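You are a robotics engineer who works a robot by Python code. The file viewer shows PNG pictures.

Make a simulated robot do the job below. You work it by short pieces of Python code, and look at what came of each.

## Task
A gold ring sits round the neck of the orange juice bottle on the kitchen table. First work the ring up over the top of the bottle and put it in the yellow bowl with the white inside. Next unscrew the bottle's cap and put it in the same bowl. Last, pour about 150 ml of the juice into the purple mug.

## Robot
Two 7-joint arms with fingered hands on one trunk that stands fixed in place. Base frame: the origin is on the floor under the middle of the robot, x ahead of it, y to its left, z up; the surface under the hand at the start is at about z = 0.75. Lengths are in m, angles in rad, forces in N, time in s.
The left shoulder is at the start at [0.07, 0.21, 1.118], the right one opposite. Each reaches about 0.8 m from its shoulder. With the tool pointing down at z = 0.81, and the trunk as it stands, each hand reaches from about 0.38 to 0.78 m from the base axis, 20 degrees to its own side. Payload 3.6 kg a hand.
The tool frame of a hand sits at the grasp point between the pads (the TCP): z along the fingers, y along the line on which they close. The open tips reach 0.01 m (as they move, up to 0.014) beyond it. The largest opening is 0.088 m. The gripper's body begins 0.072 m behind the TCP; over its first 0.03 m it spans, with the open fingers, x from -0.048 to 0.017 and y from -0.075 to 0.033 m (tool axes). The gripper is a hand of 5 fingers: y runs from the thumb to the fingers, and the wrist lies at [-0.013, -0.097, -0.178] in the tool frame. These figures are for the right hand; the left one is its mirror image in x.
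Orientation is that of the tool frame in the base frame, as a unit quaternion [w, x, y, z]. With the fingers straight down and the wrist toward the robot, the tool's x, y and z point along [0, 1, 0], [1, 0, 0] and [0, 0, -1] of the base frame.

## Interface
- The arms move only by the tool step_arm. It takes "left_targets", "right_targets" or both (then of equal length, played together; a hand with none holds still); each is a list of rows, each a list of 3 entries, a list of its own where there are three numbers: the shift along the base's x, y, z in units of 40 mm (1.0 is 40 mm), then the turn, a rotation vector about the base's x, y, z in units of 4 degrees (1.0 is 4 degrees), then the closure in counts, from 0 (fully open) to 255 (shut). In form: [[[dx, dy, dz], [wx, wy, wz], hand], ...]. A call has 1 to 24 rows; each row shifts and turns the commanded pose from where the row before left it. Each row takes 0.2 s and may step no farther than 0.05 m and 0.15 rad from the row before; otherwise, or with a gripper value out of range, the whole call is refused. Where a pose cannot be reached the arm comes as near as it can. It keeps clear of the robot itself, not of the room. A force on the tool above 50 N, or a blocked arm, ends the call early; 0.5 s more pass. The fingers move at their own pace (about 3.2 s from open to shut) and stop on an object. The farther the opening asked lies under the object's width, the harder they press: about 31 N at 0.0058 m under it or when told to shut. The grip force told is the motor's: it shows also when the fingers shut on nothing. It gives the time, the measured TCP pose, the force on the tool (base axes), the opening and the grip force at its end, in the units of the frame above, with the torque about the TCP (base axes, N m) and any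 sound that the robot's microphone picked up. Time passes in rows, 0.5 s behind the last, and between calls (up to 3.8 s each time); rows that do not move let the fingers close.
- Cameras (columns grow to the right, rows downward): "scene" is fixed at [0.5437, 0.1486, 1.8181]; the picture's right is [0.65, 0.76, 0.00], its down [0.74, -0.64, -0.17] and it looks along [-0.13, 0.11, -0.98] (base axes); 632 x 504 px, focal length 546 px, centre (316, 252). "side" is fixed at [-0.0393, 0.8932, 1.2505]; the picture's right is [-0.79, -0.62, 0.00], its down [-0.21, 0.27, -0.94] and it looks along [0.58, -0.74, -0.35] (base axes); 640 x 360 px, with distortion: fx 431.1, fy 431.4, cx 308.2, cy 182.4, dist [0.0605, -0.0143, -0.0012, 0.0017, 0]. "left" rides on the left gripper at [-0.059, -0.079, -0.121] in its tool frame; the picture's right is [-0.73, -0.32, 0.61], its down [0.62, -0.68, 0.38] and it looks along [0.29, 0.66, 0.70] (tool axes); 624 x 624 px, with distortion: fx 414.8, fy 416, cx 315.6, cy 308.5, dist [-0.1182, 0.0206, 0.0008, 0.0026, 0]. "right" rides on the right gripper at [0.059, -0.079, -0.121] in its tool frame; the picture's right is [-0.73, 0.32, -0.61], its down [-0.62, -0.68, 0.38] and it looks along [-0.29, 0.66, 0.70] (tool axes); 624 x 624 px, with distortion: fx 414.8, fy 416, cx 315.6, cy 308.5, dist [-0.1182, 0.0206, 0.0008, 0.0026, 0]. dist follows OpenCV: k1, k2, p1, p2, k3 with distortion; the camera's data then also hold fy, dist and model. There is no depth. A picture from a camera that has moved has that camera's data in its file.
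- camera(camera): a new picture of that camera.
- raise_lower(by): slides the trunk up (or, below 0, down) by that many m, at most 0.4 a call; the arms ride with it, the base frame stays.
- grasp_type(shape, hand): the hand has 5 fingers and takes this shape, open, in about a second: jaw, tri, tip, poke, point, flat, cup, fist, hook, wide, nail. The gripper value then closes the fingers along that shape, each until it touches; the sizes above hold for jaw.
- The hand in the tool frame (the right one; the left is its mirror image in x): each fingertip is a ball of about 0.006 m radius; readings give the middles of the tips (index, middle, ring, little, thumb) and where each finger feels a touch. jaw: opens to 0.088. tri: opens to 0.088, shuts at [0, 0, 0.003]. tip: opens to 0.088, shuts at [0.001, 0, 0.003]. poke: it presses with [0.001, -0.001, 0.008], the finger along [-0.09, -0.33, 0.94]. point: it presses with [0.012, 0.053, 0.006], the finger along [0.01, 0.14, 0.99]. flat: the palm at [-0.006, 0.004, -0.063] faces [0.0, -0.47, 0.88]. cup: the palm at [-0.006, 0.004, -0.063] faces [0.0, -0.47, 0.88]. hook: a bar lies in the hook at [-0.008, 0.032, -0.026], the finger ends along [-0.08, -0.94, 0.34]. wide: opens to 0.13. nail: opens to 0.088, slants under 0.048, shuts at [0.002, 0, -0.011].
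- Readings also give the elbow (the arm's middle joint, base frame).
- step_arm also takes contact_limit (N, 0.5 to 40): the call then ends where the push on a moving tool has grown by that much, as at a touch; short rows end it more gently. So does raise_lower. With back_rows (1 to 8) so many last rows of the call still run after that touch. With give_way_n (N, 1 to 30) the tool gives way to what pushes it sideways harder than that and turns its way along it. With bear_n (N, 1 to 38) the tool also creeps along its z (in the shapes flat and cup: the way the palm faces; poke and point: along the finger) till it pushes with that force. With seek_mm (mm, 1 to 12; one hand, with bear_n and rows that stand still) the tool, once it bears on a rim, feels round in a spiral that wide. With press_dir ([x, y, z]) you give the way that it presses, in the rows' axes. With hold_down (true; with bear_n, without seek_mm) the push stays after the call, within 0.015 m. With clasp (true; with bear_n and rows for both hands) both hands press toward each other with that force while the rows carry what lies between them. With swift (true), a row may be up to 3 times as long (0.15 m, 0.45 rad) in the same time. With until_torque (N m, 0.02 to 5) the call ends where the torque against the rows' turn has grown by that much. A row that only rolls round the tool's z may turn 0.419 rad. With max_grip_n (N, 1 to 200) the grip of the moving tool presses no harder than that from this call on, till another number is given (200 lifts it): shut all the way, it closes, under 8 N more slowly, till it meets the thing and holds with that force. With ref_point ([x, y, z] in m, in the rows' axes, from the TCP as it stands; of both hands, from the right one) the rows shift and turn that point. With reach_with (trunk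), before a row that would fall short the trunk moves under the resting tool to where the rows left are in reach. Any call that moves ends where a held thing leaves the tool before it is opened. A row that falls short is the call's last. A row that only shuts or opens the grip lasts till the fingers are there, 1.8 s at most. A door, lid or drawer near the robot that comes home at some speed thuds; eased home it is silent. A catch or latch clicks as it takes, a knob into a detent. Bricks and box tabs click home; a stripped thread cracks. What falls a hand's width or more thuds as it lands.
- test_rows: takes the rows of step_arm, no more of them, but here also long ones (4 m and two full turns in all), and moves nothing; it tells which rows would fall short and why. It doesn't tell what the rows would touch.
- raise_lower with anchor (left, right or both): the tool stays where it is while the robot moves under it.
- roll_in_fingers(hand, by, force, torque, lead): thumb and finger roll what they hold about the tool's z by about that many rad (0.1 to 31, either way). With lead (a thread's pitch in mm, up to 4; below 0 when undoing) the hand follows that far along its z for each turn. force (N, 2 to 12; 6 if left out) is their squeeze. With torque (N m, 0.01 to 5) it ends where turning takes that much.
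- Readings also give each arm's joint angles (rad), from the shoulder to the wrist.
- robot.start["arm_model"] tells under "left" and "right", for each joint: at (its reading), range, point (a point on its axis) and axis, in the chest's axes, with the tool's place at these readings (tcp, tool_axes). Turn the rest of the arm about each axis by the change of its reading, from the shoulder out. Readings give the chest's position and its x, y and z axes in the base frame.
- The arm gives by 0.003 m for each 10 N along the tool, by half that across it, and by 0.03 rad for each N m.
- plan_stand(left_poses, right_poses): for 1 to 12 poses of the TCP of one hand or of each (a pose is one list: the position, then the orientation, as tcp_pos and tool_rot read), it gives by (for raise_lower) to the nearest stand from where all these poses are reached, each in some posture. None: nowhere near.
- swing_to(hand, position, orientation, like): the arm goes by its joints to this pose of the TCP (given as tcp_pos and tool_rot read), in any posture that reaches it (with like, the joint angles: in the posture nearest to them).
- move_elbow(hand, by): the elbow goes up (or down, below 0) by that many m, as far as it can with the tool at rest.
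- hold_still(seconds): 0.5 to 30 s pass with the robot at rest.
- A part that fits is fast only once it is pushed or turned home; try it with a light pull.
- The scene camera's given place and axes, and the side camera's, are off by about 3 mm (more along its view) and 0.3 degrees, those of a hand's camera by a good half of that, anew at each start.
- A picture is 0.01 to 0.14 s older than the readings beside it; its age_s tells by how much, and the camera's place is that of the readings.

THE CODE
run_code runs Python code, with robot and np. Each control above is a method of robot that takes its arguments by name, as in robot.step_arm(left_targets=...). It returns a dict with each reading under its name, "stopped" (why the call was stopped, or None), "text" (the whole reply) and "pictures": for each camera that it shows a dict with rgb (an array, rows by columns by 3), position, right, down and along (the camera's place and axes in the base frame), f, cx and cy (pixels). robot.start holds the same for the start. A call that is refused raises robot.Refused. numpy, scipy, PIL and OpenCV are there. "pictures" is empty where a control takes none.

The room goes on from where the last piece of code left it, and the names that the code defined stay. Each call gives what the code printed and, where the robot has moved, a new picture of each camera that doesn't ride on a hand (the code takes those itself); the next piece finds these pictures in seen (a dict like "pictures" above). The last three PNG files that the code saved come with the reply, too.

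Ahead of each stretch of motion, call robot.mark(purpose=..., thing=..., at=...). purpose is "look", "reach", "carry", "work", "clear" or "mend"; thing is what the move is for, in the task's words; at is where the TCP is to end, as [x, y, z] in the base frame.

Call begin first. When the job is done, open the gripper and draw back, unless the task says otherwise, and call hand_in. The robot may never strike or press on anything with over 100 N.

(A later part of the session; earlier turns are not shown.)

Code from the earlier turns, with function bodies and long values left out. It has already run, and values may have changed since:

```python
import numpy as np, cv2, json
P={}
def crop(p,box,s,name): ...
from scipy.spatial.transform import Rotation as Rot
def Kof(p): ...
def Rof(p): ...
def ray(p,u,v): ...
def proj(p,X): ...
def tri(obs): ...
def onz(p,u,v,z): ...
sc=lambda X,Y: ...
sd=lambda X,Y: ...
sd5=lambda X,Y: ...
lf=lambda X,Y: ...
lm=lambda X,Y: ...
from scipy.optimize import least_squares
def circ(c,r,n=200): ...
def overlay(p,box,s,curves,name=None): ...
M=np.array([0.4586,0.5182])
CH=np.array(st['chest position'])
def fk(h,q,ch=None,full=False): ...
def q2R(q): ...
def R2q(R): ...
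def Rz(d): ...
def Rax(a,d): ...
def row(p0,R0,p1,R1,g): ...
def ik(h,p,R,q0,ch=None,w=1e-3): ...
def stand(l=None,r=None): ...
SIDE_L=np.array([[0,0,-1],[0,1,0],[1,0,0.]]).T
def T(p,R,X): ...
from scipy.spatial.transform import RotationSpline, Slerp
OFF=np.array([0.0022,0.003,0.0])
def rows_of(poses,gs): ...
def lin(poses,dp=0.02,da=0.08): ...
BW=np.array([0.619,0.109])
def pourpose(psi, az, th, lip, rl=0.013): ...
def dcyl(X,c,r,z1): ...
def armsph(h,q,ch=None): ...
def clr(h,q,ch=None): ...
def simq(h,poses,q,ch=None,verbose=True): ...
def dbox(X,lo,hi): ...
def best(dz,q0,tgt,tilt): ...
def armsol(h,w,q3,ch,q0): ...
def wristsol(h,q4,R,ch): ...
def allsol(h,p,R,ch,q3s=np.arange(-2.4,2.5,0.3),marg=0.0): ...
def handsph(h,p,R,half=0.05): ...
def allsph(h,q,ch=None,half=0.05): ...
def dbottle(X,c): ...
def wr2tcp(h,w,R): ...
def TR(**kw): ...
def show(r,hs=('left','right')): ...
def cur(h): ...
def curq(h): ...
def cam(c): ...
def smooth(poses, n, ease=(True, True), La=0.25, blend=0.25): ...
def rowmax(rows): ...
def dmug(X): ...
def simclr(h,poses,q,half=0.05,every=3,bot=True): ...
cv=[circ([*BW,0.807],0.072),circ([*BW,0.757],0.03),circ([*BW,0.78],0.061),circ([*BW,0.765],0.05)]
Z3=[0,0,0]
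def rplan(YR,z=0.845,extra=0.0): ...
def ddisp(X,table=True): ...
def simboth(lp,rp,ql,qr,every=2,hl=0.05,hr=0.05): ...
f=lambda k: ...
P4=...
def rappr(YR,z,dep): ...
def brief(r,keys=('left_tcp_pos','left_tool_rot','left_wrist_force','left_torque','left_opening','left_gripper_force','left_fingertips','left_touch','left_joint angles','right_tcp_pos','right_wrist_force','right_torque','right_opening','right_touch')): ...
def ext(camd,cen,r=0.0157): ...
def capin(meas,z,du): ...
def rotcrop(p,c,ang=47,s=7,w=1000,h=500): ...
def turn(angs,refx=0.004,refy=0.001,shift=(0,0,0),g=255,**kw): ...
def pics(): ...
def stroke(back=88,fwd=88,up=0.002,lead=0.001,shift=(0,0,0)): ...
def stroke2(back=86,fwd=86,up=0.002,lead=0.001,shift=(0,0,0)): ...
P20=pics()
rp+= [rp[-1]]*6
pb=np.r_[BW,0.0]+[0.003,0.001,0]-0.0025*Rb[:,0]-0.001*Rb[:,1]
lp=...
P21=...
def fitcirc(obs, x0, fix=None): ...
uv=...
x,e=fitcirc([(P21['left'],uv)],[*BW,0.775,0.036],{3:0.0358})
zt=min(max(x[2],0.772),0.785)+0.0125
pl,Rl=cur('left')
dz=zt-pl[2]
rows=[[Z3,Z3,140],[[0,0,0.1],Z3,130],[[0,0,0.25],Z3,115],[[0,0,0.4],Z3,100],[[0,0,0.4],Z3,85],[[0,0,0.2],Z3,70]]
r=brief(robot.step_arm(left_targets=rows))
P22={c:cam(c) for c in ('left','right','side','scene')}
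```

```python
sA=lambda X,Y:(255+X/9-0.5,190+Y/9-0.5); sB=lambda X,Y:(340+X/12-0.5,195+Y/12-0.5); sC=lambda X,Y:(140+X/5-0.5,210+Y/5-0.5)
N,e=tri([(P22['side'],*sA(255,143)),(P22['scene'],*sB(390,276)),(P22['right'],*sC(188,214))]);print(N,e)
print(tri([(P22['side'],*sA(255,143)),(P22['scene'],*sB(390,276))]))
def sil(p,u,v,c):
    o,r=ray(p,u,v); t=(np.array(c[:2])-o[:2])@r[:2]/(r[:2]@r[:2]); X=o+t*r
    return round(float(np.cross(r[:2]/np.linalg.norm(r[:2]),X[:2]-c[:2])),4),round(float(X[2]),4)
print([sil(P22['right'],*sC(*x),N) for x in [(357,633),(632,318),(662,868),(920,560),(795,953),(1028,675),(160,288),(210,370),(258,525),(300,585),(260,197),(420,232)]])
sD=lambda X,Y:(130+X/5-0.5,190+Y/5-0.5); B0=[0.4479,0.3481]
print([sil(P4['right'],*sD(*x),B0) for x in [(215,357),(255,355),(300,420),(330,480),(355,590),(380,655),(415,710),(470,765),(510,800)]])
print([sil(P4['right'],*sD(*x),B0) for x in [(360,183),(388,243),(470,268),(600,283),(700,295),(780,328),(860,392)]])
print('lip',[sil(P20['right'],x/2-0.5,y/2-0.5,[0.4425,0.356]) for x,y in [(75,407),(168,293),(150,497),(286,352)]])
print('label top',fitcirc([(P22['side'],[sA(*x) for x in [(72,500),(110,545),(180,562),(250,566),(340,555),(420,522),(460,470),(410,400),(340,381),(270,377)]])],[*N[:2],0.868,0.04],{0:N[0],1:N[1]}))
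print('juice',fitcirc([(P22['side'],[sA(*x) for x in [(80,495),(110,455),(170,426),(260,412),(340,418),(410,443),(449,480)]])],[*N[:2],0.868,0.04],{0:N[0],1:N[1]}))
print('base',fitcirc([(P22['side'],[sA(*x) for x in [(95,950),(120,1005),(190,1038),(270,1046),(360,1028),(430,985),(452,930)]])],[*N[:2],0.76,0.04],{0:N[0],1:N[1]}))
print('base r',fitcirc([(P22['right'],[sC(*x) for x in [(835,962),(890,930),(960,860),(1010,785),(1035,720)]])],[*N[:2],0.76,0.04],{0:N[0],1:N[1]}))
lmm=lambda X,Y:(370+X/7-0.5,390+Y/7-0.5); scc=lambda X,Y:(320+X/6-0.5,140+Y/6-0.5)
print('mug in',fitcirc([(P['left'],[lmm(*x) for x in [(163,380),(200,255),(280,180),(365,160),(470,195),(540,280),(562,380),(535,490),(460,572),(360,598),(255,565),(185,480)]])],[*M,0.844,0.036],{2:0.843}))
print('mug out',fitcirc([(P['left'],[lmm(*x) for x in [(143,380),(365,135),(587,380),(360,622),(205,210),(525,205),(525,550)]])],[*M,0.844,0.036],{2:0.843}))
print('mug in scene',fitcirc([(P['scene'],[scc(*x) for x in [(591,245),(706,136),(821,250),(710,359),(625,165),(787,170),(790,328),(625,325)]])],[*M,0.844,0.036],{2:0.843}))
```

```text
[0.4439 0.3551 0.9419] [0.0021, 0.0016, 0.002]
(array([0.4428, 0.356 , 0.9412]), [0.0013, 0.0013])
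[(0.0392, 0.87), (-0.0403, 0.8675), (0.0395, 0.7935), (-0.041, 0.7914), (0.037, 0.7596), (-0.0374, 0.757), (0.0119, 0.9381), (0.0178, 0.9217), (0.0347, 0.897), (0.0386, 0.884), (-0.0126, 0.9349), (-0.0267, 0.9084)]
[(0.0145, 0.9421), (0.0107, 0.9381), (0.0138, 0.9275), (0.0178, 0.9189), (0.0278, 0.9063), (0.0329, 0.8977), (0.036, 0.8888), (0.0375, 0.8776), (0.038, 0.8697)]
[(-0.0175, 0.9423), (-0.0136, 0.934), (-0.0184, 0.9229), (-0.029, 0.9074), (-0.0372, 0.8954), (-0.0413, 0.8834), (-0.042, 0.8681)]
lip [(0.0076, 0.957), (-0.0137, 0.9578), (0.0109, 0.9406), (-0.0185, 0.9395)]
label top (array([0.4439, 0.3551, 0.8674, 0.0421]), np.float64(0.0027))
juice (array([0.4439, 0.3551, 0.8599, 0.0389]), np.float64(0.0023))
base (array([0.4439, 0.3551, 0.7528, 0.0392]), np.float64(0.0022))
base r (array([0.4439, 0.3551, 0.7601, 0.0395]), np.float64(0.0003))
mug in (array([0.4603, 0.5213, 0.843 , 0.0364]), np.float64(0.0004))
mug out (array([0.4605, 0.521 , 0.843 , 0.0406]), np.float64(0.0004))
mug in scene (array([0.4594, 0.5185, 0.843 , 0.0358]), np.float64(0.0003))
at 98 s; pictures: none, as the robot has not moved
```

```python
B=np.array([0.4437,0.3555]); M=np.array([0.4592,0.5186]); RIM=0.8435; TAB=0.753
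PZ=np.array([0.753,0.757,0.762,0.880,0.886,0.896,0.907,0.919,0.926,0.935,0.958]); PR=np.array([0.034,0.038,0.0397,0.0397,0.0387,0.035,0.0285,0.0195,0.0155,0.0122,0.012])
gx=np.arange(-0.04,0.04,0.0005)+0.00025; gz=np.arange(0.755,0.958,0.0005)+0.00025
GX,GZ=np.meshgrid(gx,gz); RI=np.interp(GZ,PZ,PR)-0.0012
DV=2*np.sqrt(np.maximum(RI**2-GX**2,0))*0.0005**2*1e6
def keep(th,head=0.0):
    t=np.radians(th); h=(GZ-0.958)*np.cos(t)-(GX-0.0108)*np.sin(t); return DV[h<head].sum()
V0=DV[GZ<0.860].sum(); print(V0,DV.sum())
for th in range(66,92,2): print(th,[round(keep(th,h)) for h in (0,0.002,0.005,0.01,0.02)])
ZG=0.825; DEP=0.007
for psi,az in ((-10,90),(-25,90),(-40,90),(-55,80)):
    Rg=Rz(psi)@SIDE_L
    for nm,(p,R) in (('grasp',(np.r_[B,ZG]+DEP*Rg[:,2],Rg)),('pour',pourpose(psi,az,84,[M[0],M[1]-0.012,0.867]))):
        print(psi,nm)
        for q in allsol('left',p,R,CH,np.arange(-0.2,0.8,0.2)):
            if abs(q[1])<1.3: print('    ',np.round(q,2),np.round(fk('left',q,None,True)[2][3],2))
```

```text
486.7478476691319 718.3216733628337
66 [677, 686, 698, 712, 718]
68 [664, 675, 689, 707, 718]
70 [649, 661, 677, 699, 718]
72 [629, 643, 662, 689, 717]
74 [604, 621, 643, 676, 713]
76 [571, 591, 618, 657, 706]
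78 [529, 552, 584, 632, 696]
80 [482, 506, 541, 597, 680]
82 [431, 456, 493, 553, 655]
84 [379, 404, 442, 505, 618]
86 [326, 352, 390, 454, 574]
88 [274, 299, 337, 402, 526]
90 [221, 245, 282, 346, 474]
-10 grasp
     [-0.43  0.66 -0.2   2.02  1.94  0.91  0.19] [-0.01  0.39  0.88]
     [-0.43  0.66 -0.2   2.02 -1.2  -0.91 -2.95] [-0.01  0.39  0.88]
     [-0.46  0.39  0.    2.02  1.87  0.64  0.06] [-0.03  0.33  0.85]
     [-0.43  0.09  0.2   2.02  1.86  0.33 -0.14] [-0.03  0.24  0.83]
     [-0.34 -0.18  0.4   2.02  2.65  0.07 -1.11] [-0.01  0.17  0.82]
     [-0.34 -0.18  0.4   2.02 -0.49 -0.07  2.03] [-0.01  0.17  0.82]
     [-0.22 -0.4   0.6   2.02  1.22 -0.22  0.17] [0.03 0.11 0.83]
     [-0.22 -0.4   0.6   2.02 -1.93  0.22 -2.97] [0.03 0.11 0.83]
-10 pour
     [-0.5   0.78  0.2   2.25  0.23 -0.7  -2.63] [-0.01  0.43  0.92]
     [-0.32  0.27  0.4   2.25 -2.64  0.91 -0.22] [0.   0.3  0.83]
     [-0.32  0.27  0.4   2.25  0.5  -0.91  2.93] [0.   0.3  0.83]
     [-0.13 -0.08  0.6   2.25 -2.59  1.12 -0.64] [0.05 0.2  0.81]
     [-0.13 -0.08  0.6   2.25  0.55 -1.12  2.5 ] [0.05 0.2  0.81]
-25 grasp
     [-0.49  0.89 -0.2   1.98  1.84  0.74  0.5 ] [0.   0.44 0.93]
     [-0.49  0.89 -0.2   1.98 -1.3  -0.74 -2.64] [0.   0.44 0.93]
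     [-0.53  0.64  0.    1.98  1.76  0.49  0.4 ] [-0.03  0.39  0.89]
     [-0.53  0.64  0.    1.98 -1.38 -0.49 -2.74] [-0.03  0.39  0.89]
     [-0.49  0.34  0.2   1.98  1.73  0.17  0.23] [-0.04  0.32  0.85]
     [-0.49  0.34  0.2   1.98 -1.41 -0.17 -2.91] [-0.04  0.32  0.85]
     [-0.4   0.04  0.4   1.98  1.4  -0.15  0.37] [-0.03  0.24  0.83]
     [-0.4   0.04  0.4   1.98 -1.74  0.15 -2.77] [-0.03  0.24  0.83]
     [-0.27 -0.19  0.6   1.98  1.39 -0.42  0.19] [0.01 0.17 0.82]
     [-0.27 -0.19  0.6   1.98 -1.75  0.42 -2.95] [0.01 0.17 0.82]
-25 pour
     [-0.51  1.24 -0.2   2.13  2.27  0.67  1.86] [0.04 0.5  1.01]
     [-0.51  1.24 -0.2   2.13 -0.87 -0.67 -1.28] [0.04 0.5  1.01]
     [-0.57  1.    0.    2.13  2.42  0.49  1.53] [0.   0.47 0.96]
     [-0.57  1.    0.    2.13 -0.72 -0.49 -1.61] [0.   0.47 0.96]
     [-0.51  0.61  0.2   2.13  0.01 -0.33 -2.62] [-0.03  0.39  0.89]
     [-0.38  0.21  0.4   2.13 -2.39  0.51 -0.51] [-0.02  0.29  0.83]
     [-0.38  0.21  0.4   2.13  0.75 -0.51  2.64] [-0.02  0.29  0.83]
     [-0.22 -0.09  0.6   2.13 -2.24  0.78 -0.91] [0.03 0.2  0.81]
     [-0.22 -0.09  0.6   2.13  0.9  -0.78  2.23] [0.03 0.2  0.81]
-40 grasp
     [-0.52  1.05 -0.2   1.89  1.51  0.61  0.97] [0.02 0.47 0.97]
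     [-0.52  1.05 -0.2   1.89 -1.64 -0.61 -2.17] [0.02 0.47 0.97]
     [-0.56  0.83  0.    1.89  1.27  0.38  1.06] [-0.01  0.44  0.93]
     [-0.56  0.83  0.    1.89 -1.87 -0.38 -2.08] [-0.01  0.44  0.93]
     [-0.52  0.55  0.2   1.89  0.24  0.15  1.9 ] [-0.03  0.38  0.88]
     [-0.42  0.26  0.4   1.89  1.94 -0.34  0.01] [-0.03  0.3   0.84]
     [-0.29  0.01  0.6   1.89  1.62 -0.62  0.14] [0.01 0.23 0.82]
     [-0.29  0.01  0.6   1.89 -1.52  0.62 -3.  ] [0.01 0.23 0.82]
-40 pour
     [-0.46  1.   -0.2   1.96  1.65  0.61  2.22] [0.02 0.47 0.95]
     [-0.46  1.   -0.2   1.96 -1.49 -0.61 -0.92] [0.02 0.47 0.95]
     [-0.49  0.76  0.    1.96  1.5   0.36  2.22] [-0.01  0.42  0.91]
     [-0.49  0.76  0.    1.96 -1.64 -0.36 -0.92] [-0.01  0.42  0.91]
     [-0.46  0.46  0.2   1.96 -2.67 -0.07 -0.08] [-0.02  0.35  0.86]
     [-0.36  0.15  0.4   1.96  1.68 -0.31  1.65] [-0.01  0.27  0.83]
     [-0.36  0.15  0.4   1.96 -1.46  0.31 -1.49] [-0.01  0.27  0.83]
     [-0.22 -0.09  0.6   1.96  1.49 -0.61  1.66] [0.03 0.2  0.81]
     [-0.22 -0.09  0.6   1.96 -1.65  0.61 -1.48] [0.03 0.2  0.81]
-55 grasp
     [-0.48  1.12 -0.2   1.74  0.91  0.56  1.61] [0.03 0.48 0.98]
     [-0.48  1.12 -0.2   1.74 -2.23 -0.56 -1.53] [0.03 0.48 0.98]
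     [-0.51  0.93  0.    1.75  0.47  0.43  1.93] [0.01 0.46 0.94]
     [-0.51  0.93  0.    1.75 -2.67 -0.43 -1.21] [0.01 0.46 0.94]
     [-0.48  0.68  0.2   1.75  2.8  -0.42 -0.56] [-0.01  0.41  0.9 ]
     [-0.48  0.68  0.2   1.75 -0.34  0.42  2.59] [-0.01  0.41  0.9 ]
     [-0.38  0.41  0.4   1.75  2.15 -0.6  -0.08] [-0.01  0.34  0.85]
     [-0.25  0.18  0.6   1.75  1.8  -0.86  0.08] [0.02 0.28 0.82]
-55 pour
     [-0.54  1.09 -0.2   1.87  1.2   0.7   2.73] [0.02 0.48 0.98]
     [-0.54  1.09 -0.2   1.87 -1.94 -0.7  -0.42] [0.02 0.48 0.98]
     [-0.58  0.87  0.    1.87  0.88  0.51  2.92] [-0.01  0.45  0.94]
     [-0.58  0.87  0.    1.87 -2.26 -0.51 -0.22] [-0.01  0.45  0.94]
     [-0.54  0.59  0.2   1.87  0.09  0.36 -2.72] [-0.03  0.39  0.89]
     [-0.44  0.3   0.4   1.87  2.32 -0.48  1.16] [-0.03  0.31  0.84]
     [-0.44  0.3   0.4   1.87 -0.82  0.48 -1.98] [-0.03  0.31  0.84]
     [-0.3   0.05  0.6   1.87  1.9  -0.74  1.43] [0.   0.24 0.82]
     [-0.3   0.05  0.6   1.87 -1.24  0.74 -1.71] [0.   0.24 0.82]
at 98 s; pictures: none, as the robot has not moved
```

```python
def dbottle(X,c):
    X=np.atleast_2d(X); rr=np.linalg.norm(X[:,:2]-np.array(c)[:2],axis=1)
    zz=np.linspace(0.753,0.958,42); pr_=np.maximum(np.interp(zz,PZ,PR),0.0155)
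    d=np.hypot(np.maximum(rr[:,None]-pr_[None],0),X[:,2,None]-zz[None]).min(1); return d
PSI=-42; Rg=Rz(PSI)@SIDE_L; G=np.r_[B,ZG]+DEP*Rg[:,2]+OFF
pl,Rl=cur('left'); sl=Slerp([0,1],Rot.from_matrix([Rl,Rg])); f=lambda k: sl(k).as_matrix()
wp=[(pl,Rl),(wr2tcp('left',[0.41,0.22,1.07],f(0.35)),f(0.35)),(wr2tcp('left',[0.285,0.35,1.05],f(0.8)),f(0.8)),(G-0.03*Rg[:,2]+[0,0,0.135],Rg),(G-0.018*Rg[:,2]+[0,0,0.04],Rg),(G,Rg)]
lp=smooth(wp,24); print(rowmax(rows_of(lp,0)))
q=simclr('left',lp,curq('left'),0.075,1)
print(TR(left_targets=rows_of(lp,0)))
print('joint way')
for zpre in (0.10,0.15,0.2):
  qe,e=ik('left',G-0.03*Rg[:,2]+[0,0,zpre],Rg,[-0.45,0.3,0.6,2.3,1.7,-0.5,0.1]); q0=curq('left'); print(zpre,qe,e)
  o=[]
  for k in np.linspace(0,1,13):
    s=allsph('left',q0+(qe-q0)*k,None,0.075); b=allsph('right',curq('right'),None,0.075)
    o.append([(dbottle(s[:,:3],B)-s[:,3]).min(),(ddisp(s[:,:3])-s[:,3]).min(),(np.linalg.norm(s[:,None,:3]-b[None,:,:3],axis=2)-s[:,None,3]-b[None,:,3]).min()])
  print(np.round(np.array(o).T,3))
```

```text
(np.float64(0.0388), 0.122)
0 [0.62  0.107 0.849] [ 1.35  0.57 -1.54  1.54  0.82 -1.11  1.1 ] el [0.34 0.35 1.06] err 0.000 bottle arm 0.070 all 0.070 mug 0.205 disp/table 0.081
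1 [0.614 0.108 0.857] [ 1.34  0.6  -1.52  1.6   0.81 -1.11  1.14] el [0.33 0.36 1.06] err 0.000 bottle arm 0.070 all 0.070 mug 0.202 disp/table 0.082
2 [0.606 0.112 0.87 ] [ 1.33  0.66 -1.49  1.68  0.79 -1.11  1.22] el [0.32 0.38 1.06] err 0.000 bottle arm 0.072 all 0.072 mug 0.200 disp/table 0.087
3 [0.595 0.117 0.885] [ 1.32  0.73 -1.46  1.78  0.76 -1.1   1.31] el [0.31 0.4  1.06] err 0.000 bottle arm 0.075 all 0.075 mug 0.198 disp/table 0.096
4 [0.582 0.125 0.903] [ 1.29  0.82 -1.41  1.89  0.73 -1.08  1.41] el [0.29 0.42 1.06] err 0.000 bottle arm 0.080 all 0.080 mug 0.199 disp/table 0.109
5 [0.569 0.134 0.921] [ 1.26  0.91 -1.37  1.99  0.69 -1.05  1.52] el [0.27 0.43 1.06] err 0.000 bottle arm 0.086 all 0.086 mug 0.204 disp/table 0.126
6 [0.556 0.145 0.937] [ 1.23  1.   -1.33  2.09  0.65 -1.    1.62] el [0.25 0.45 1.06] err 0.000 bottle arm 0.094 all 0.094 mug 0.213 disp/table 0.145
7 [0.544 0.157 0.951] [ 1.19  1.09 -1.29  2.17  0.6  -0.95  1.74] el [0.23 0.47 1.06] err 0.000 bottle arm 0.100 all 0.100 mug 0.227 disp/table 0.166
8 [0.532 0.172 0.967] [ 1.14  1.18 -1.25  2.24  0.54 -0.88  1.87] el [0.2  0.48 1.07] err 0.000 bottle arm 0.098 all 0.097 mug 0.246 disp/table 0.179
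9 [0.52  0.189 0.982] [ 1.09  1.29 -1.21  2.3   0.46 -0.8   2.02] el [0.17 0.5  1.08] err 0.000 bottle arm 0.095 all 0.083 mug 0.255 disp/table 0.191
10 [0.509 0.209 0.996] [ 1.04  1.4  -1.18  2.35  0.35 -0.71  2.21] el [0.14 0.51 1.09] err 0.000 bottle arm 0.096 all 0.069 mug 0.245 disp/table 0.206
11 [0.498 0.23  1.008] [ 0.99  1.51 -1.18  2.39  0.2  -0.63  2.45] el [0.12 0.52 1.1 ] err 0.000 bottle arm 0.099 all 0.058 mug 0.231 disp/table 0.224
12 [0.487 0.251 1.017] [ 0.98  1.61 -1.22  2.41 -0.01 -0.57  2.73] el [0.09 0.52 1.12] err 0.000 bottle arm 0.103 all 0.048 mug 0.215 disp/table 0.242
13 [0.475 0.273 1.021] [ 1.13  1.69 -1.42  2.42 -0.23 -0.54  3.  ] el [0.06 0.52 1.13] err 0.000 bottle arm 0.109 all 0.042 mug 0.196 disp/table 0.242
14 [0.463 0.298 1.018] [ 1.86  1.82 -2.16  2.42 -0.29 -0.46  3.  ] el [0.03 0.51 1.09] err 0.000 bottle arm 0.115 all 0.032 mug 0.173 disp/table 0.228
15 [0.448 0.33  1.005] [ 2.12  2.02 -2.41  2.38 -0.36 -0.32  3.  ] el [-0.02  0.5   1.04] err 0.000 bottle arm 0.125 all 0.029 mug 0.139 disp/table 0.205
16 [0.435 0.359 0.986] [ 2.24  2.2  -2.51  2.31 -0.42 -0.18  3.  ] el [-0.05  0.47  1.  ] err 0.000 bottle arm 0.136 all 0.050 mug 0.106 disp/table 0.180
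17 [0.429 0.374 0.964] [ 2.31  2.32 -2.57  2.24 -0.48 -0.08  3.  ] el [-0.06  0.45  0.97] err 0.001 bottle arm 0.135 all 0.053 mug 0.078 disp/table 0.157
18 [0.43  0.373 0.934] [ 2.27  2.32 -2.57  2.21 -0.49 -0.03  3.  ] el [-0.06  0.45  0.97] err 0.018 bottle arm 0.140 all 0.047 mug 0.058 disp/table 0.147
19 [0.434 0.37  0.896] [ 1.67  1.67 -2.57  2.08  1.75  0.89  1.06] el [0.06 0.52 1.09] err 0.000 bottle arm 0.116 all 0.027 mug 0.022 disp/table 0.093
20 [0.438 0.366 0.864] [ 1.52  1.49 -2.57  1.99  1.79  1.09  1.1 ] el [0.11 0.52 1.09] err 0.000 bottle arm 0.111 all 0.022 mug 0.022 disp/table 0.061
21 [0.444 0.36  0.843] [ 1.44  1.37 -2.56  1.92  1.84  1.2   1.12] el [0.14 0.51 1.08] err 0.000 bottle arm 0.104 all 0.016 mug 0.027 disp/table 0.039
22 [0.449 0.355 0.829] [ 1.39  1.3  -2.55  1.88  1.87  1.25  1.13] el [0.16 0.5  1.08] err 0.000 bottle arm 0.097 all 0.012 mug 0.032 disp/table 0.025
23 [0.451 0.354 0.825] [ 1.37  1.28 -2.55  1.86  1.88  1.27  1.13] el [0.17 0.5  1.07] err 0.000 bottle arm 0.095 all 0.011 mug 0.034 disp/table 0.020
every row is in reach
joint way
0.1 [-0.4418  0.2872  0.6236  2.1523  1.468  -0.5222  0.6736] 1.3034292219552735e-05
[[ 0.069  0.052  0.05   0.06   0.069  0.072  0.069  0.055  0.018 -0.002 -0.01  -0.015  0.039]
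 [ 0.079  0.048  0.033  0.023  0.012  0.016  0.046  0.087  0.1    0.102  0.104  0.1    0.121]
 [ 0.131  0.111  0.093  0.077  0.065  0.059  0.059  0.061  0.074  0.076  0.081  0.114  0.164]]
0.15 [-0.3406  0.2604  0.7195  2.2631  1.278  -0.7017  0.9137] 1.584498676918358e-05
[[ 0.069  0.053  0.049  0.058  0.065  0.075  0.075  0.06   0.021  0.006 -0.005 -0.007  0.054]
 [ 0.079  0.046  0.031  0.032  0.023  0.03   0.051  0.086  0.113  0.121  0.134  0.15   0.166]
 [ 0.131  0.116  0.102  0.091  0.083  0.079  0.083  0.093  0.108  0.118  0.122  0.146  0.185]]
0.2 [-0.2395  0.3015  0.7835  2.3475  1.1688 -0.8519  1.1146] 1.7426061213988145e-05
[[0.069 0.054 0.049 0.056 0.063 0.074 0.072 0.062 0.04  0.03  0.02  0.021 0.071]
 [0.079 0.047 0.034 0.038 0.037 0.036 0.062 0.092 0.105 0.129 0.151 0.175 0.207]
 [0.131 0.12  0.111 0.104 0.099 0.1   0.106 0.119 0.141 0.155 0.163 0.184 0.214]]
at 98 s; pictures: scene, side
```

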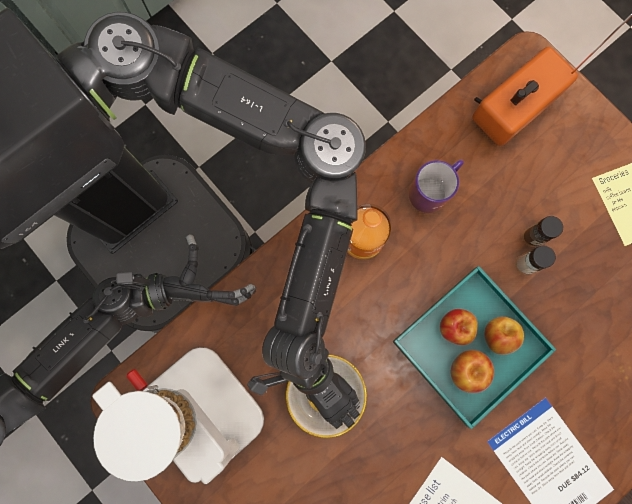

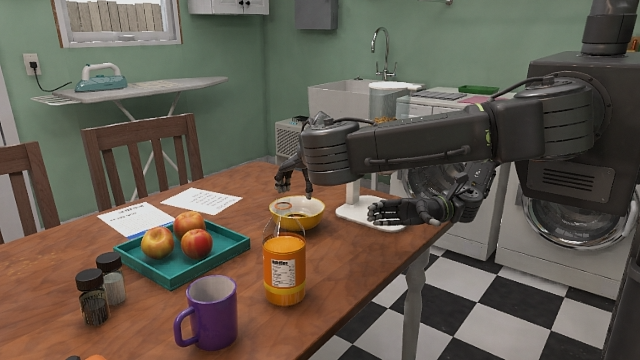

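```python
bR=allsph('right',curq('right'),None,0.075)
def dall(s):
    X=s[:,:3]
    return [(dbottle(X,B)-s[:,3]).min(),(np.minimum.reduce([ddisp(X),dcyl(X,BW,0.073,0.808),dbox(X,[0.63,0.265,0.75],[0.84,0.49,0.84]),dmug(X)])-s[:,3]).min(),(np.linalg.norm(s[:,None,:3]-bR[None,:,:3],axis=2)-s[:,None,3]-bR[None,:,3]).min()]
def jway(q0,q1,half=0.075,n=15):
    o=[];P_=[]
    for k in np.linspace(0,1,n):
        q=q0+(q1-q0)*k; o.append(dall(allsph('left',q,None,half))); P_.append(fk('left',q)[0])
    return np.array(o),np.array(P_)
q0=curq('left'); res=[]
for psi in (-42,-25):
  R=Rz(psi)@SIDE_L
  for zpre,back in ((0.08,0.06),(0.12,0.05),(0.16,0.04),(0.2,0.03)):
    p=np.r_[B,ZG+zpre]+OFF+(DEP-back)*R[:,2]
    for q in allsol('left',p,R,CH,np.arange(-0.4,0.9,0.2),0.1):
        if q[4]<0 or q[1]>1.55: continue
        o,Pp=jway(q0,q,0.05)
        print(psi,zpre,np.round(q,2),np.round(o.min(0),3),'len %.2f'%np.linalg.norm(np.diff(Pp,axis=0),axis=1).sum())
```

```text
-42 0.08 [-0.62  0.43  0.6   2.09  1.91 -0.35  0.34] [-0.018  0.005  0.035] len 0.62
-42 0.08 [-0.34  0.1   0.8   2.09  1.56 -0.79  0.47] [-0.023 -0.011  0.067] len 0.70
-42 0.12 [-0.74  0.62  0.6   2.19  1.73 -0.16  0.67] [-0.016 -0.     0.035] len 0.57
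-42 0.12 [-0.31  0.14  0.8   2.19  1.42 -0.8   0.68] [-0.017 -0.006  0.077] len 0.68
-42 0.16 [-0.27  0.2   0.8   2.28  1.29 -0.84  0.89] [-0.013  0.005  0.088] len 0.67
-42 0.2 [-0.19  0.26  0.8   2.35  1.17 -0.91  1.08] [0.023 0.019 0.102] len 0.65
-25 0.08 [-0.77  0.49  0.4   2.28  2.29  0.26 -0.1 ] [-0.014 -0.025 -0.011] len 0.70
-25 0.08 [-0.52  0.04  0.6   2.28  1.02 -0.35  0.91] [-0.012 -0.022  0.032] len 0.75
-25 0.08 [-0.3  -0.22  0.8   2.28  1.17 -0.67  0.57] [-0.01  -0.027  0.051] len 0.85
-25 0.12 [-0.49  0.11  0.6   2.38  0.71 -0.43  1.28] [-0.008 -0.01   0.049] len 0.71
-25 0.12 [-0.24 -0.2   0.8   2.38  0.98 -0.76  0.78] [-0.003 -0.033  0.053] len 0.84
at 98 s; pictures: none, as the robot has not moved
```

```python
qs=[curq('left')]
for p,R in lp[1:16]: qs.append(ik('left',p,R,qs[-1])[0])
ends=[]
for zpre,back in ((0.10,0.04),(0.14,0.035),(0.18,0.03)):
    p=np.r_[B,ZG+zpre]+OFF+(DEP-back)*Rg[:,2]
    for q in allsol('left',p,Rg,CH,[0.6,0.7,0.8],0.1):
        if q[4]>0 and q[1]<1.55 and q[5]<0: ends.append((zpre,q))
for i in (7,9,11,12):
    for zpre,q in ends:
        o,Pp=jway(qs[i],q,0.075,19)
        print(i,zpre,np.round(q,2),np.round(o.min(0),3),'len %.2f'%np.linalg.norm(np.diff(Pp,axis=0),axis=1).sum(),'straight %.2f'%np.linalg.norm(Pp[-1]-Pp[0]))
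```

```text
7 0.1 [-0.54  0.4   0.6   2.15  1.58 -0.39  0.64] [-0.016  0.04   0.079] len 0.47 straight 0.27
7 0.1 [-0.39  0.2   0.7   2.15  1.48 -0.65  0.62] [-0.016  0.04   0.086] len 0.51 straight 0.27
7 0.1 [-0.25  0.06  0.8   2.15  1.4  -0.85  0.58] [-0.015  0.04   0.089] len 0.55 straight 0.27
7 0.14 [-0.69  0.64  0.6   2.24  1.24 -0.19  1.19] [-0.015  0.078  0.079] len 0.40 straight 0.27
7 0.14 [-0.41  0.3   0.7   2.24  1.34 -0.62  0.88] [-0.014  0.078  0.087] len 0.49 straight 0.27
7 0.14 [-0.23  0.12  0.8   2.24  1.3  -0.87  0.78] [-0.001  0.075  0.089] len 0.54 straight 0.27
7 0.18 [-0.47  0.47  0.7   2.32  1.18 -0.54  1.2 ] [0.007 0.094 0.087] len 0.44 straight 0.27
7 0.18 [-0.19  0.19  0.8   2.32  1.2  -0.91  0.98] [0.032 0.079 0.089] len 0.52 straight 0.27
9 0.1 [-0.54  0.4   0.6   2.15  1.58 -0.39  0.64] [-0.016  0.04   0.084] len 0.43 straight 0.24
9 0.1 [-0.39  0.2   0.7   2.15  1.48 -0.65  0.62] [-0.016  0.04   0.091] len 0.47 straight 0.24
9 0.1 [-0.25  0.06  0.8   2.15  1.4  -0.85  0.58] [-0.011  0.04   0.091] len 0.51 straight 0.24
9 0.14 [-0.69  0.64  0.6   2.24  1.24 -0.19  1.19] [-0.014  0.078  0.084] len 0.37 straight 0.23
9 0.14 [-0.41  0.3   0.7   2.24  1.34 -0.62  0.88] [-0.011  0.078  0.091] len 0.45 straight 0.23
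9 0.14 [-0.23  0.12  0.8   2.24  1.3  -0.87  0.78] [0.006 0.078 0.091] len 0.49 straight 0.23
9 0.18 [-0.47  0.47  0.7   2.32  1.18 -0.54  1.2 ] [0.015 0.117 0.091] len 0.41 straight 0.23
9 0.18 [-0.19  0.19  0.8   2.32  1.2  -0.91  0.98] [0.038 0.104 0.091] len 0.48 straight 0.23
11 0.1 [-0.54  0.4   0.6   2.15  1.58 -0.39  0.64] [-0.014  0.04   0.1  ] len 0.40 straight 0.21
11 0.1 [-0.39  0.2   0.7   2.15  1.48 -0.65  0.62] [-0.014  0.04   0.109] len 0.43 straight 0.21
11 0.1 [-0.25  0.06  0.8   2.15  1.4  -0.85  0.58] [-0.004  0.04   0.11 ] len 0.47 straight 0.21
11 0.14 [-0.69  0.64  0.6   2.24  1.24 -0.19  1.19] [-0.014  0.078  0.1  ] len 0.35 straight 0.19
11 0.14 [-0.41  0.3   0.7   2.24  1.34 -0.62  0.88] [-0.005  0.078  0.11 ] len 0.41 straight 0.19
11 0.14 [-0.23  0.12  0.8   2.24  1.3  -0.87  0.78] [0.012 0.078 0.11 ] len 0.46 straight 0.19
11 0.18 [-0.47  0.47  0.7   2.32  1.18 -0.54  1.2 ] [0.022 0.117 0.11 ] len 0.38 straight 0.18
11 0.18 [-0.19  0.19  0.8   2.32  1.2  -0.91  0.98] [0.042 0.117 0.11 ] len 0.44 straight 0.18
12 0.1 [-0.54  0.4   0.6   2.15  1.58 -0.39  0.64] [-0.013  0.04   0.107] len 0.39 straight 0.19
12 0.1 [-0.39  0.2   0.7   2.15  1.48 -0.65  0.62] [-0.014  0.04   0.119] len 0.42 straight 0.19
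12 0.1 [-0.25  0.06  0.8   2.15  1.4  -0.85  0.58] [-0.002  0.04   0.123] len 0.46 straight 0.19
12 0.14 [-0.69  0.64  0.6   2.24  1.24 -0.19  1.19] [-0.015  0.078  0.107] len 0.35 straight 0.17
12 0.14 [-0.41  0.3   0.7   2.24  1.34 -0.62  0.88] [-0.002  0.078  0.12 ] len 0.40 straight 0.17
12 0.14 [-0.23  0.12  0.8   2.24  1.3  -0.87  0.78] [0.014 0.078 0.123] len 0.45 straight 0.17
12 0.18 [-0.47  0.47  0.7   2.32  1.18 -0.54  1.2 ] [0.024 0.117 0.121] len 0.37 straight 0.16
12 0.18 [-0.19  0.19  0.8   2.32  1.2  -0.91  0.98] [0.044 0.117 0.123] len 0.43 straight 0.16
at 98 s; pictures: none, as the robot has not moved
```

```python
def follow(poses,q):
    qs=[];em=0
    for p,R in poses[1:]:
        q,e=ik('left',p,R,q); qs.append(q); em=max(em,e)
    return np.array(qs),em
def pourpath(psi,az,ths):
    out=[]
    for th in ths:
        k=np.clip(th/76,0,1); d=np.array([np.cos(np.radians(az)),np.sin(np.radians(az))])
        pe,_=pourpose(psi,az,max(th,76),np.r_[M-0.010*d,0.866]+OFF)
        _,R=pourpose(psi,az,th,[0,0,0]); ps=np.r_[B,ZG+0.02]+DEP*(Rz(psi)@SIDE_L)[:,2]+OFF
        out.append((ps+(pe-ps)*k,R))
    return out
q0=curq('left')
for w,k in (([0.40,0.24,1.03],0.7),([0.40,0.24,1.03],1.0),([0.35,0.28,1.03],0.85),([0.35,0.28,1.03],1.0)):
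    R=f(k); p=wr2tcp('left',w,R)
    for q in allsol('left',p,R,CH,[-0.6,-0.3,0,0.3],0.05):
        if q[1]>1.55 or q[5]>0: continue
        o,Pp=jway(q0,q,0.05)
        l2=smooth([(p,R),(wr2tcp('left',[0.275,0.36,1.02],f((1+k)/2)),f((1+k)/2)),(G-0.03*Rg[:,2]+[0,0,0.135],Rg),(G-0.018*Rg[:,2]+[0,0,0.04],Rg),(G,Rg)],18)
        q2,e2=follow(l2,q); o2=np.array([dall(allsph('left',x,None,0.075)) for x in q2[:-4]])
        q3,e3=follow(pourpath(PSI,90,np.arange(0,88,6.)),q2[-1])
        print(w,k,np.round(p,2),np.round(q,2),np.round(o.min(0),3),'len %.2f/%.2f'%(np.linalg.norm(np.diff(Pp,axis=0),axis=1).sum(),np.linalg.norm(Pp[-1]-Pp[0])))
        print('       ',np.round(o2.min(0),3),np.round(q2[-1],2),'%.3f'%e2,np.round(q3[-1],2),'%.3f'%e3)
```

```text
[0.4, 0.24, 1.03] 0.7 [0.58 0.16 0.98] [ 0.53  0.86 -0.6   2.12  0.24 -0.85  1.96] [0.05  0.029 0.095] len 0.18/0.15
        [0.016 0.022 0.118] [-0.51  0.59  0.19  1.86  0.14  0.18  2.03] 0.000 [-0.45  0.53  0.15  1.92  0.8   0.17  2.78] 0.000
[0.4, 0.24, 1.03] 0.7 [0.58 0.16 0.98] [ 0.35  0.6  -0.3   2.12  0.32 -0.93  1.58] [0.054 0.029 0.094] len 0.25/0.15
        [0.016 0.022 0.118] [-0.54  0.71  0.11  1.86  0.78  0.25  1.48] 0.000 [-0.47  0.75 -0.    1.92  1.34  0.37  2.38] 0.000
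[0.4, 0.24, 1.03] 0.7 [0.58 0.16 0.98] [ 0.28  0.16  0.    2.12  0.36 -1.09  1.07] [0.045 0.005 0.076] len 0.41/0.15
        [0.016 0.022 0.086] [-0.21 -0.04  0.69  1.86  1.57 -0.77  0.14] 0.000 [-0.18 -0.12  0.65  1.92  1.56 -0.66  1.57] 0.000
[0.4, 0.24, 1.03] 0.7 [0.58 0.16 0.98] [ 0.35 -0.3   0.3   2.12  0.31 -1.26  0.56] [ 0.045 -0.031 -0.038] len 0.59/0.15
        [ 0.016  0.022 -0.022] [ 0.1  -0.3   1.06  1.86  1.31 -1.18  0.08] 0.000 [ 0.15 -0.4   1.06  1.92  1.31 -1.1   1.49] 0.000
[0.4, 0.24, 1.03] 1.0 [0.6  0.19 1.04] [ 0.53  0.86 -0.6   2.12 -0.17 -0.82  2.67] [0.05  0.029 0.095] len 0.24/0.21
        [0.025 0.02  0.117] [-0.49  0.48  0.26  1.86 -0.48  0.2   2.6 ] 0.000 [-0.45  0.49  0.18  1.92  0.55  0.14  3.  ] 0.000
[0.4, 0.24, 1.03] 1.0 [0.6  0.19 1.04] [ 0.35  0.6  -0.3   2.12 -0.03 -0.79  2.24] [0.054 0.029 0.094] len 0.32/0.21
        [0.025 0.02  0.117] [-0.51  0.58  0.2   1.86  0.1   0.18  2.07] 0.000 [-0.45  0.52  0.15  1.92  0.76  0.17  2.81] 0.000
[0.4, 0.24, 1.03] 1.0 [0.6  0.19 1.04] [ 0.28  0.16  0.    2.12  0.18 -0.83  1.61] [ 0.045 -0.     0.076] len 0.48/0.21
        [0.025 0.02  0.088] [-0.55  0.79  0.05  1.86  1.01  0.31  1.29] 0.000 [-0.47  0.84 -0.07  1.92  1.44  0.47  2.33] 0.000
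[0.4, 0.24, 1.03] 1.0 [0.6  0.19 1.04] [ 0.35 -0.3   0.3   2.12  0.32 -0.95  0.99] [ 0.045 -0.034 -0.038] len 0.68/0.21
        [ 0.025  0.02  -0.02 ] [-0.07 -0.19  0.87  1.86  1.43 -0.98  0.12] 0.000 [ 0.04 -0.33  0.93  1.92  1.38 -0.98  1.53] 0.000
[0.35, 0.28, 1.03] 0.85 [0.54 0.21 1.01] [ 0.41  1.18 -0.6   2.29 -0.05 -0.75  2.61] [0.043 0.028 0.088] len 0.22/0.21
        [0.023 0.02  0.145] [-0.49  0.5   0.25  1.86 -0.41  0.2   2.53] 0.000 [-0.45  0.49  0.18  1.92  0.55  0.14  3.  ] 0.000
[0.35, 0.28, 1.03] 0.85 [0.54 0.21 1.01] [ 0.21  0.97 -0.3   2.29  0.11 -0.75  2.26] [0.048 0.028 0.084] len 0.25/0.21
        [0.023 0.02  0.145] [-0.51  0.57  0.21  1.86  0.04  0.18  2.13] 0.000 [-0.45  0.51  0.16  1.92  0.7   0.16  2.86] 0.000
[0.35, 0.28, 1.03] 0.85 [0.54 0.21 1.01] [ 0.12  0.52  0.    2.29  0.36 -0.87  1.63] [0.052 0.029 0.091] len 0.37/0.21
        [0.023 0.02  0.145] [-0.54  0.73  0.1   1.86  0.85  0.26  1.42] 0.000 [-0.47  0.77 -0.02  1.92  1.38  0.4   2.36] 0.000
[0.35, 0.28, 1.03] 0.85 [0.54 0.21 1.01] [ 0.21 -0.07  0.3   2.29  0.48 -1.14  0.94] [ 0.044 -0.019  0.034] len 0.59/0.21
        [0.023 0.02  0.052] [-0.09 -0.17  0.84  1.86  1.45 -0.95  0.13] 0.000 [ 0.   -0.31  0.88  1.92  1.4  -0.93  1.54] 0.000
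[0.35, 0.28, 1.03] 1.0 [0.55 0.23 1.04] [ 0.21  0.97 -0.3   2.29 -0.11 -0.76  2.64] [0.048 0.029 0.085] len 0.27/0.24
        [0.024 0.02  0.145] [-0.5   0.52  0.24  1.86 -0.28  0.19  2.41] 0.000 [-0.45  0.49  0.18  1.92  0.55  0.14  3.  ] 0.000
[0.35, 0.28, 1.03] 1.0 [0.55 0.23 1.04] [ 0.12  0.52  0.    2.29  0.19 -0.78  1.96] [0.052 0.029 0.091] len 0.40/0.24
        [0.024 0.02  0.145] [-0.53  0.64  0.16  1.86  0.48  0.2   1.74] 0.000 [-0.47  0.62  0.09  1.92  1.12  0.25  2.52] 0.000
[0.35, 0.28, 1.03] 1.0 [0.55 0.23 1.04] [ 0.21 -0.07  0.3   2.29  0.44 -0.99  1.18] [ 0.044 -0.022  0.035] len 0.63/0.24
        [0.024 0.02  0.053] [-0.18 -0.08  0.73  1.86  1.53 -0.82  0.14] 0.000 [-0.13 -0.19  0.72  1.92  1.5  -0.75  1.56] 0.000
at 98 s; pictures: none, as the robot has not moved
```

```python
PSI=-36; Rg=Rz(PSI)@SIDE_L; G=np.r_[B,ZG]+DEP*Rg[:,2]+OFF
pl,Rl=cur('left'); sl=Slerp([0,1],Rot.from_matrix([Rl,Rg])); f=lambda k: sl(k).as_matrix()
R=f(0.7); p=wr2tcp('left',[0.385,0.25,1.04],R)
q=[x for x in allsol('left',p,R,CH,[-0.25],0.05) if x[1]<1.55 and x[5]<0][0]
o,Pp=jway(curq('left'),q,0.04); print(p,q); print(np.round(o.T,3))
def leg2(p,R): return smooth([(p,R),(wr2tcp('left',[0.275,0.335,1.04],f(0.9)),f(0.9)),(G-0.04*Rg[:,2]+[0,0,0.15],Rg),(G-0.022*Rg[:,2]-0.003*Rg[:,1]+[0,0,0.045],Rg),(G,Rg)],20,blend=0.3)
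q2,e2=follow(leg2(p,R),q); print(np.round(np.array([dall(allsph('left',x,None,0.075)) for x in q2]).T,3)); print(np.round(q2[::2],2),q2[-1],e2)
q3,e3=follow(pourpath(PSI,90,np.arange(0,88,6.)),q2[-1]); print(np.round(q3[::3],2),q3[-1],e3)
if o.min()>0.02 and e2<0.001 and e3<0.001:
    robot.mark(purpose='reach',thing='orange juice bottle',at=G.tolist())
    r=robot.swing_to(hand='left',position=p.tolist(),orientation=R2q(R),like=q.tolist()); print(r['stopped'])
    r=show(robot.grasp_type(shape='wide',hand='left'),('left',))
    pmid,Rmid=p,R
```

```text
[0.5713 0.1856 0.991 ] [ 0.3199  0.6293 -0.25    2.1863  0.2729 -0.9828  1.6332]
[[0.069 0.061 0.056 0.055 0.055 0.057 0.06  0.063 0.067 0.07  0.072 0.074 0.076 0.077 0.074]
 [0.029 0.032 0.037 0.044 0.052 0.058 0.065 0.075 0.089 0.105 0.117 0.116 0.117 0.122 0.129]
 [0.131 0.123 0.115 0.109 0.104 0.101 0.099 0.098 0.099 0.102 0.106 0.109 0.114 0.12  0.129]]
[[0.074 0.076 0.078 0.07  0.061 0.051 0.045 0.042 0.037 0.039 0.055 0.061 0.056 0.044 0.033 0.027 0.022 0.016 0.012 0.01 ]
 [0.13  0.135 0.143 0.154 0.17  0.181 0.189 0.187 0.17  0.146 0.121 0.098 0.078 0.052 0.029 0.024 0.026 0.029 0.024 0.021]
 [0.131 0.137 0.147 0.15  0.152 0.156 0.16  0.166 0.173 0.18  0.186 0.187 0.178 0.164 0.151 0.143 0.138 0.136 0.136 0.136]]
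[[ 0.31  0.63 -0.24  2.2   0.27 -0.98  1.64]
 [ 0.24  0.66 -0.15  2.27  0.29 -0.98  1.69]
 [ 0.09  0.67  0.03  2.38  0.33 -0.95  1.75]
 [-0.11  0.65  0.24  2.45  0.39 -0.86  1.77]
 [-0.32  0.61  0.45  2.47  0.51 -0.72  1.76]
 [-0.57  0.56  0.62  2.41  0.66 -0.44  1.7 ]
 [-0.67  0.55  0.58  2.31  0.69 -0.23  1.66]
 [-0.65  0.52  0.43  2.17  0.64 -0.07  1.59]
 [-0.59  0.51  0.29  2.02  0.6   0.06  1.55]
 [-0.52  0.5   0.22  1.92  0.57  0.11  1.54]] [-0.5095  0.4955  0.2071  1.9094  0.5718  0.1148  1.5343] 3.1241474894127165e-06
[[-0.52  0.49  0.24  1.97  0.63  0.06  1.59]
 [-0.5   0.51  0.22  1.94  0.78  0.07  1.76]
 [-0.49  0.52  0.19  1.92  0.93  0.09  1.92]
 [-0.48  0.53  0.17  1.92  1.08  0.09  2.09]
 [-0.46  0.5   0.18  1.94  1.22  0.04  2.24]] [-0.4412  0.393   0.2692  1.9962  1.2031 -0.096   2.2996] 7.788942205761285e-06
None
t 100.8 stopped: None
   left_tcp_pos: [0.5712, 0.1848, 0.9911]
   left_tool_rot: [0.505, 0.413, 0.74, -0.163]
   left_wrist_force: [-0.3, -0.2, -1.0]
   left_torque: [0.02, -0.01, 0.03]
   left_opening: 0.1296
   left_gripper_force: 0.1
   left_shape: wide
   left_fingertips: [[-0.0053, 0.0699, -0.0124], [0.0087, 0.0701, -0.0093], [0.023, 0.0686, -0.0122], [0.0382, 0.0612, -0.0276], [0.0017, -0.0694, -0.0116]]
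   left_joint angles: [0.768, 1.093, -0.922, 2.196, 0.105, -0.874, 2.332]
   left_elbow: [0.1939, 0.4725, 1.0181]
   chest position: [0.0032, 0.0011, 1.1203]
at 101 s; pictures: scene, side
```

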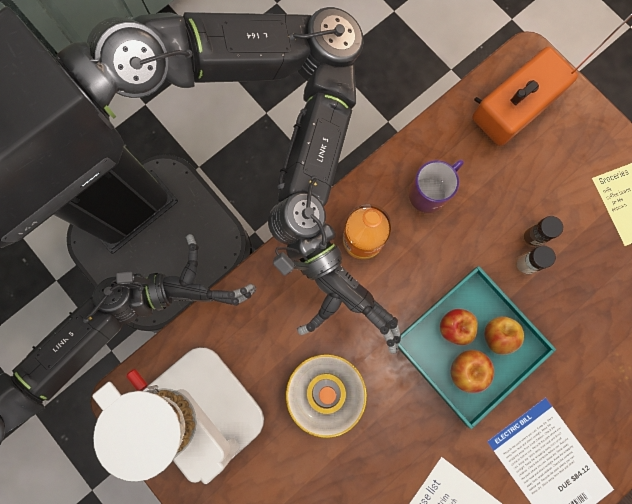

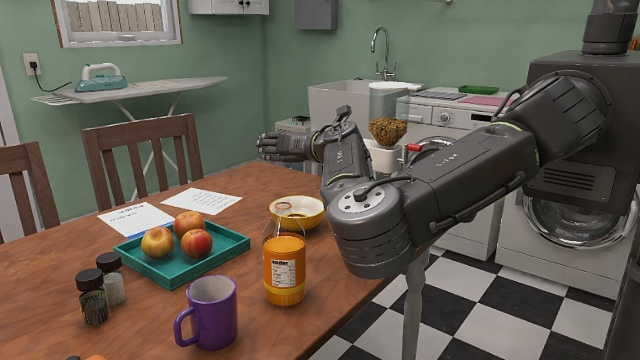

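```python
pl,Rl=cur('left')
starts=[curq('left')]+[x for x in allsol('left',pl,Rl,CH,[-0.5,-0.25,-0.1,0.0,0.1],0.05) if x[1]<1.55 and x[5]<0]
for PSI in (-25,-36,-48):
    Rg=Rz(PSI)@SIDE_L; G=np.r_[B,ZG]+DEP*Rg[:,2]+OFF
    sl=Slerp([0.7,1],Rot.from_matrix([Rl,Rg])); f=lambda k: sl(k).as_matrix()
    l2=leg2(pl,Rl); pp=pourpath(PSI,90,np.arange(0,88,6.))
    print(PSI,TR(left_targets=rows_of(l2[::2]+pp[::2],0)))
    for q in starts:
        q2,e2=follow(l2,q); q3,e3=follow(pp,q2[-1])
        print('  ',np.round(fk('left',q,None,True)[2][3],2),np.round(q2[-1],2),'%.3f'%e2,np.round(q3[7],2),np.round(q3[-1],2),'%.3f'%e3)
```

```text
-25 every row is in reach
   [0.19 0.47 1.01] [-0.45  0.2   0.3   1.97 -0.78 -0.03  2.65] 0.000 [-0.48  0.41  0.23  2.06 -0.13 -0.26  3.  ] [-0.45  0.41  0.31  2.12  0.53 -0.38  3.  ] 0.000
   [0.18 0.44 0.94] [-0.45  0.19  0.3   1.97 -0.25 -0.02  2.11] 0.000 [-0.44  0.3   0.29  2.06  0.26 -0.27  2.54] [-0.42  0.34  0.34  2.12  0.63 -0.42  2.85] 0.000
   [0.18 0.38 0.89] [-0.44  0.18  0.31  1.97  0.22 -0.02  1.64] 0.000 [-0.39  0.16  0.38  2.06  0.64 -0.34  2.05] [-0.31  0.09  0.49  2.12  0.86 -0.62  2.43] 0.000
   [0.18 0.33 0.85] [-0.44  0.17  0.32  1.97  0.55 -0.02  1.31] 0.000 [-0.33  0.02  0.48  2.06  0.84 -0.45  1.73] [-0.21 -0.08  0.61  2.12  0.91 -0.78  2.22] 0.000
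   [0.18 0.28 0.84] [-0.44  0.16  0.32  1.97  0.85 -0.03  1.  ] 0.000 [-0.25 -0.11  0.58  2.06  0.93 -0.57  1.53] [-0.12 -0.19  0.7   2.12  0.92 -0.89  2.1 ] 0.000
   [0.18 0.23 0.83] [-0.38  0.02  0.43  1.97  1.41 -0.18  0.34] 0.000 [-0.12 -0.28  0.74  2.06  0.97 -0.75  1.32] [ 0.01 -0.32  0.86  2.12  0.9  -1.05  1.95] 0.000
-36 every row is in reach
   [0.19 0.47 1.01] [-0.49  0.41  0.26  1.91 -0.34  0.1   2.39] 0.000 [-0.47  0.46  0.22  1.92  0.09  0.05  2.83] [-0.46  0.46  0.23  2.    0.54 -0.04  3.  ] 0.000
   [0.18 0.44 0.94] [-0.5   0.45  0.24  1.91  0.07  0.1   2.  ] 0.000 [-0.48  0.48  0.21  1.92  0.49  0.06  2.44] [-0.46  0.45  0.24  2.    0.79 -0.05  2.75] 0.000
   [0.18 0.38 0.89] [-0.51  0.5   0.21  1.91  0.58  0.12  1.53] 0.000 [-0.49  0.53  0.18  1.92  0.99  0.09  1.97] [-0.44  0.39  0.27  2.    1.21 -0.1   2.29] 0.000
   [0.18 0.33 0.85] [-0.53  0.58  0.15  1.91  1.07  0.19  1.1 ] 0.000 [-0.51  0.65  0.1   1.92  1.39  0.21  1.66] [-0.51  0.71  0.08  2.    1.78  0.25  1.94] 0.000
   [0.18 0.28 0.84] [-0.3   0.    0.57  1.91  1.6  -0.52  0.16] 0.000 [-0.26 -0.02  0.58  1.92  1.48 -0.56  1.08] [-0.22 -0.08  0.6   2.    1.32 -0.63  1.83] 0.000
   [0.18 0.23 0.83] [-0.17 -0.17  0.75  1.91  1.46 -0.75  0.14] 0.000 [-0.1  -0.22  0.79  1.92  1.36 -0.82  1.02] [-0.04 -0.28  0.83  2.    1.24 -0.9   1.72] 0.000
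-48 every row is in reach
   [0.19 0.47 1.01] [-0.5   0.65  0.19  1.81 -0.11  0.28  2.33] 0.000 [-0.43  0.6   0.13  1.74  0.25  0.39  2.76] [-0.42  0.52  0.12  1.84  0.56  0.32  3.  ] 0.000
   [0.18 0.44 0.94] [-0.52  0.75  0.12  1.81  0.32  0.29  1.97] 0.000 [-0.45  0.73  0.01  1.74  0.65  0.45  2.44] [-0.43  0.65  0.02  1.84  0.91  0.41  2.73] 0.000
   [0.18 0.38 0.89] [-0.54  0.92 -0.01  1.81  0.86  0.39  1.53] 0.000 [-0.42  0.93 -0.18  1.74  1.05  0.61  2.17] [-0.4   0.87 -0.18  1.84  1.28  0.62  2.51] 0.000
   [0.18 0.33 0.85] [-0.28  0.13  0.59  1.81  1.75 -0.73  0.1 ] 0.000 [-0.24  0.07  0.57  1.74  1.97 -0.68  0.67] [-0.28  0.07  0.47  1.84  2.09 -0.47  1.18] 0.000
   [0.18 0.28 0.84] [-0.19  0.01  0.7   1.81  1.62 -0.87  0.13] 0.000 [-0.14 -0.05  0.71  1.74  1.79 -0.84  0.74] [-0.17 -0.11  0.64  1.84  1.81 -0.67  1.33] 0.000
   [0.18 0.23 0.83] [-0.08 -0.09  0.83  1.81  1.5  -1.03  0.13] 0.000 [-0.02 -0.17  0.87  1.74  1.63 -1.01  0.77] [-0.02 -0.27  0.85  1.84  1.61 -0.9   1.38] 0.000
at 101 s; pictures: scene, side
```

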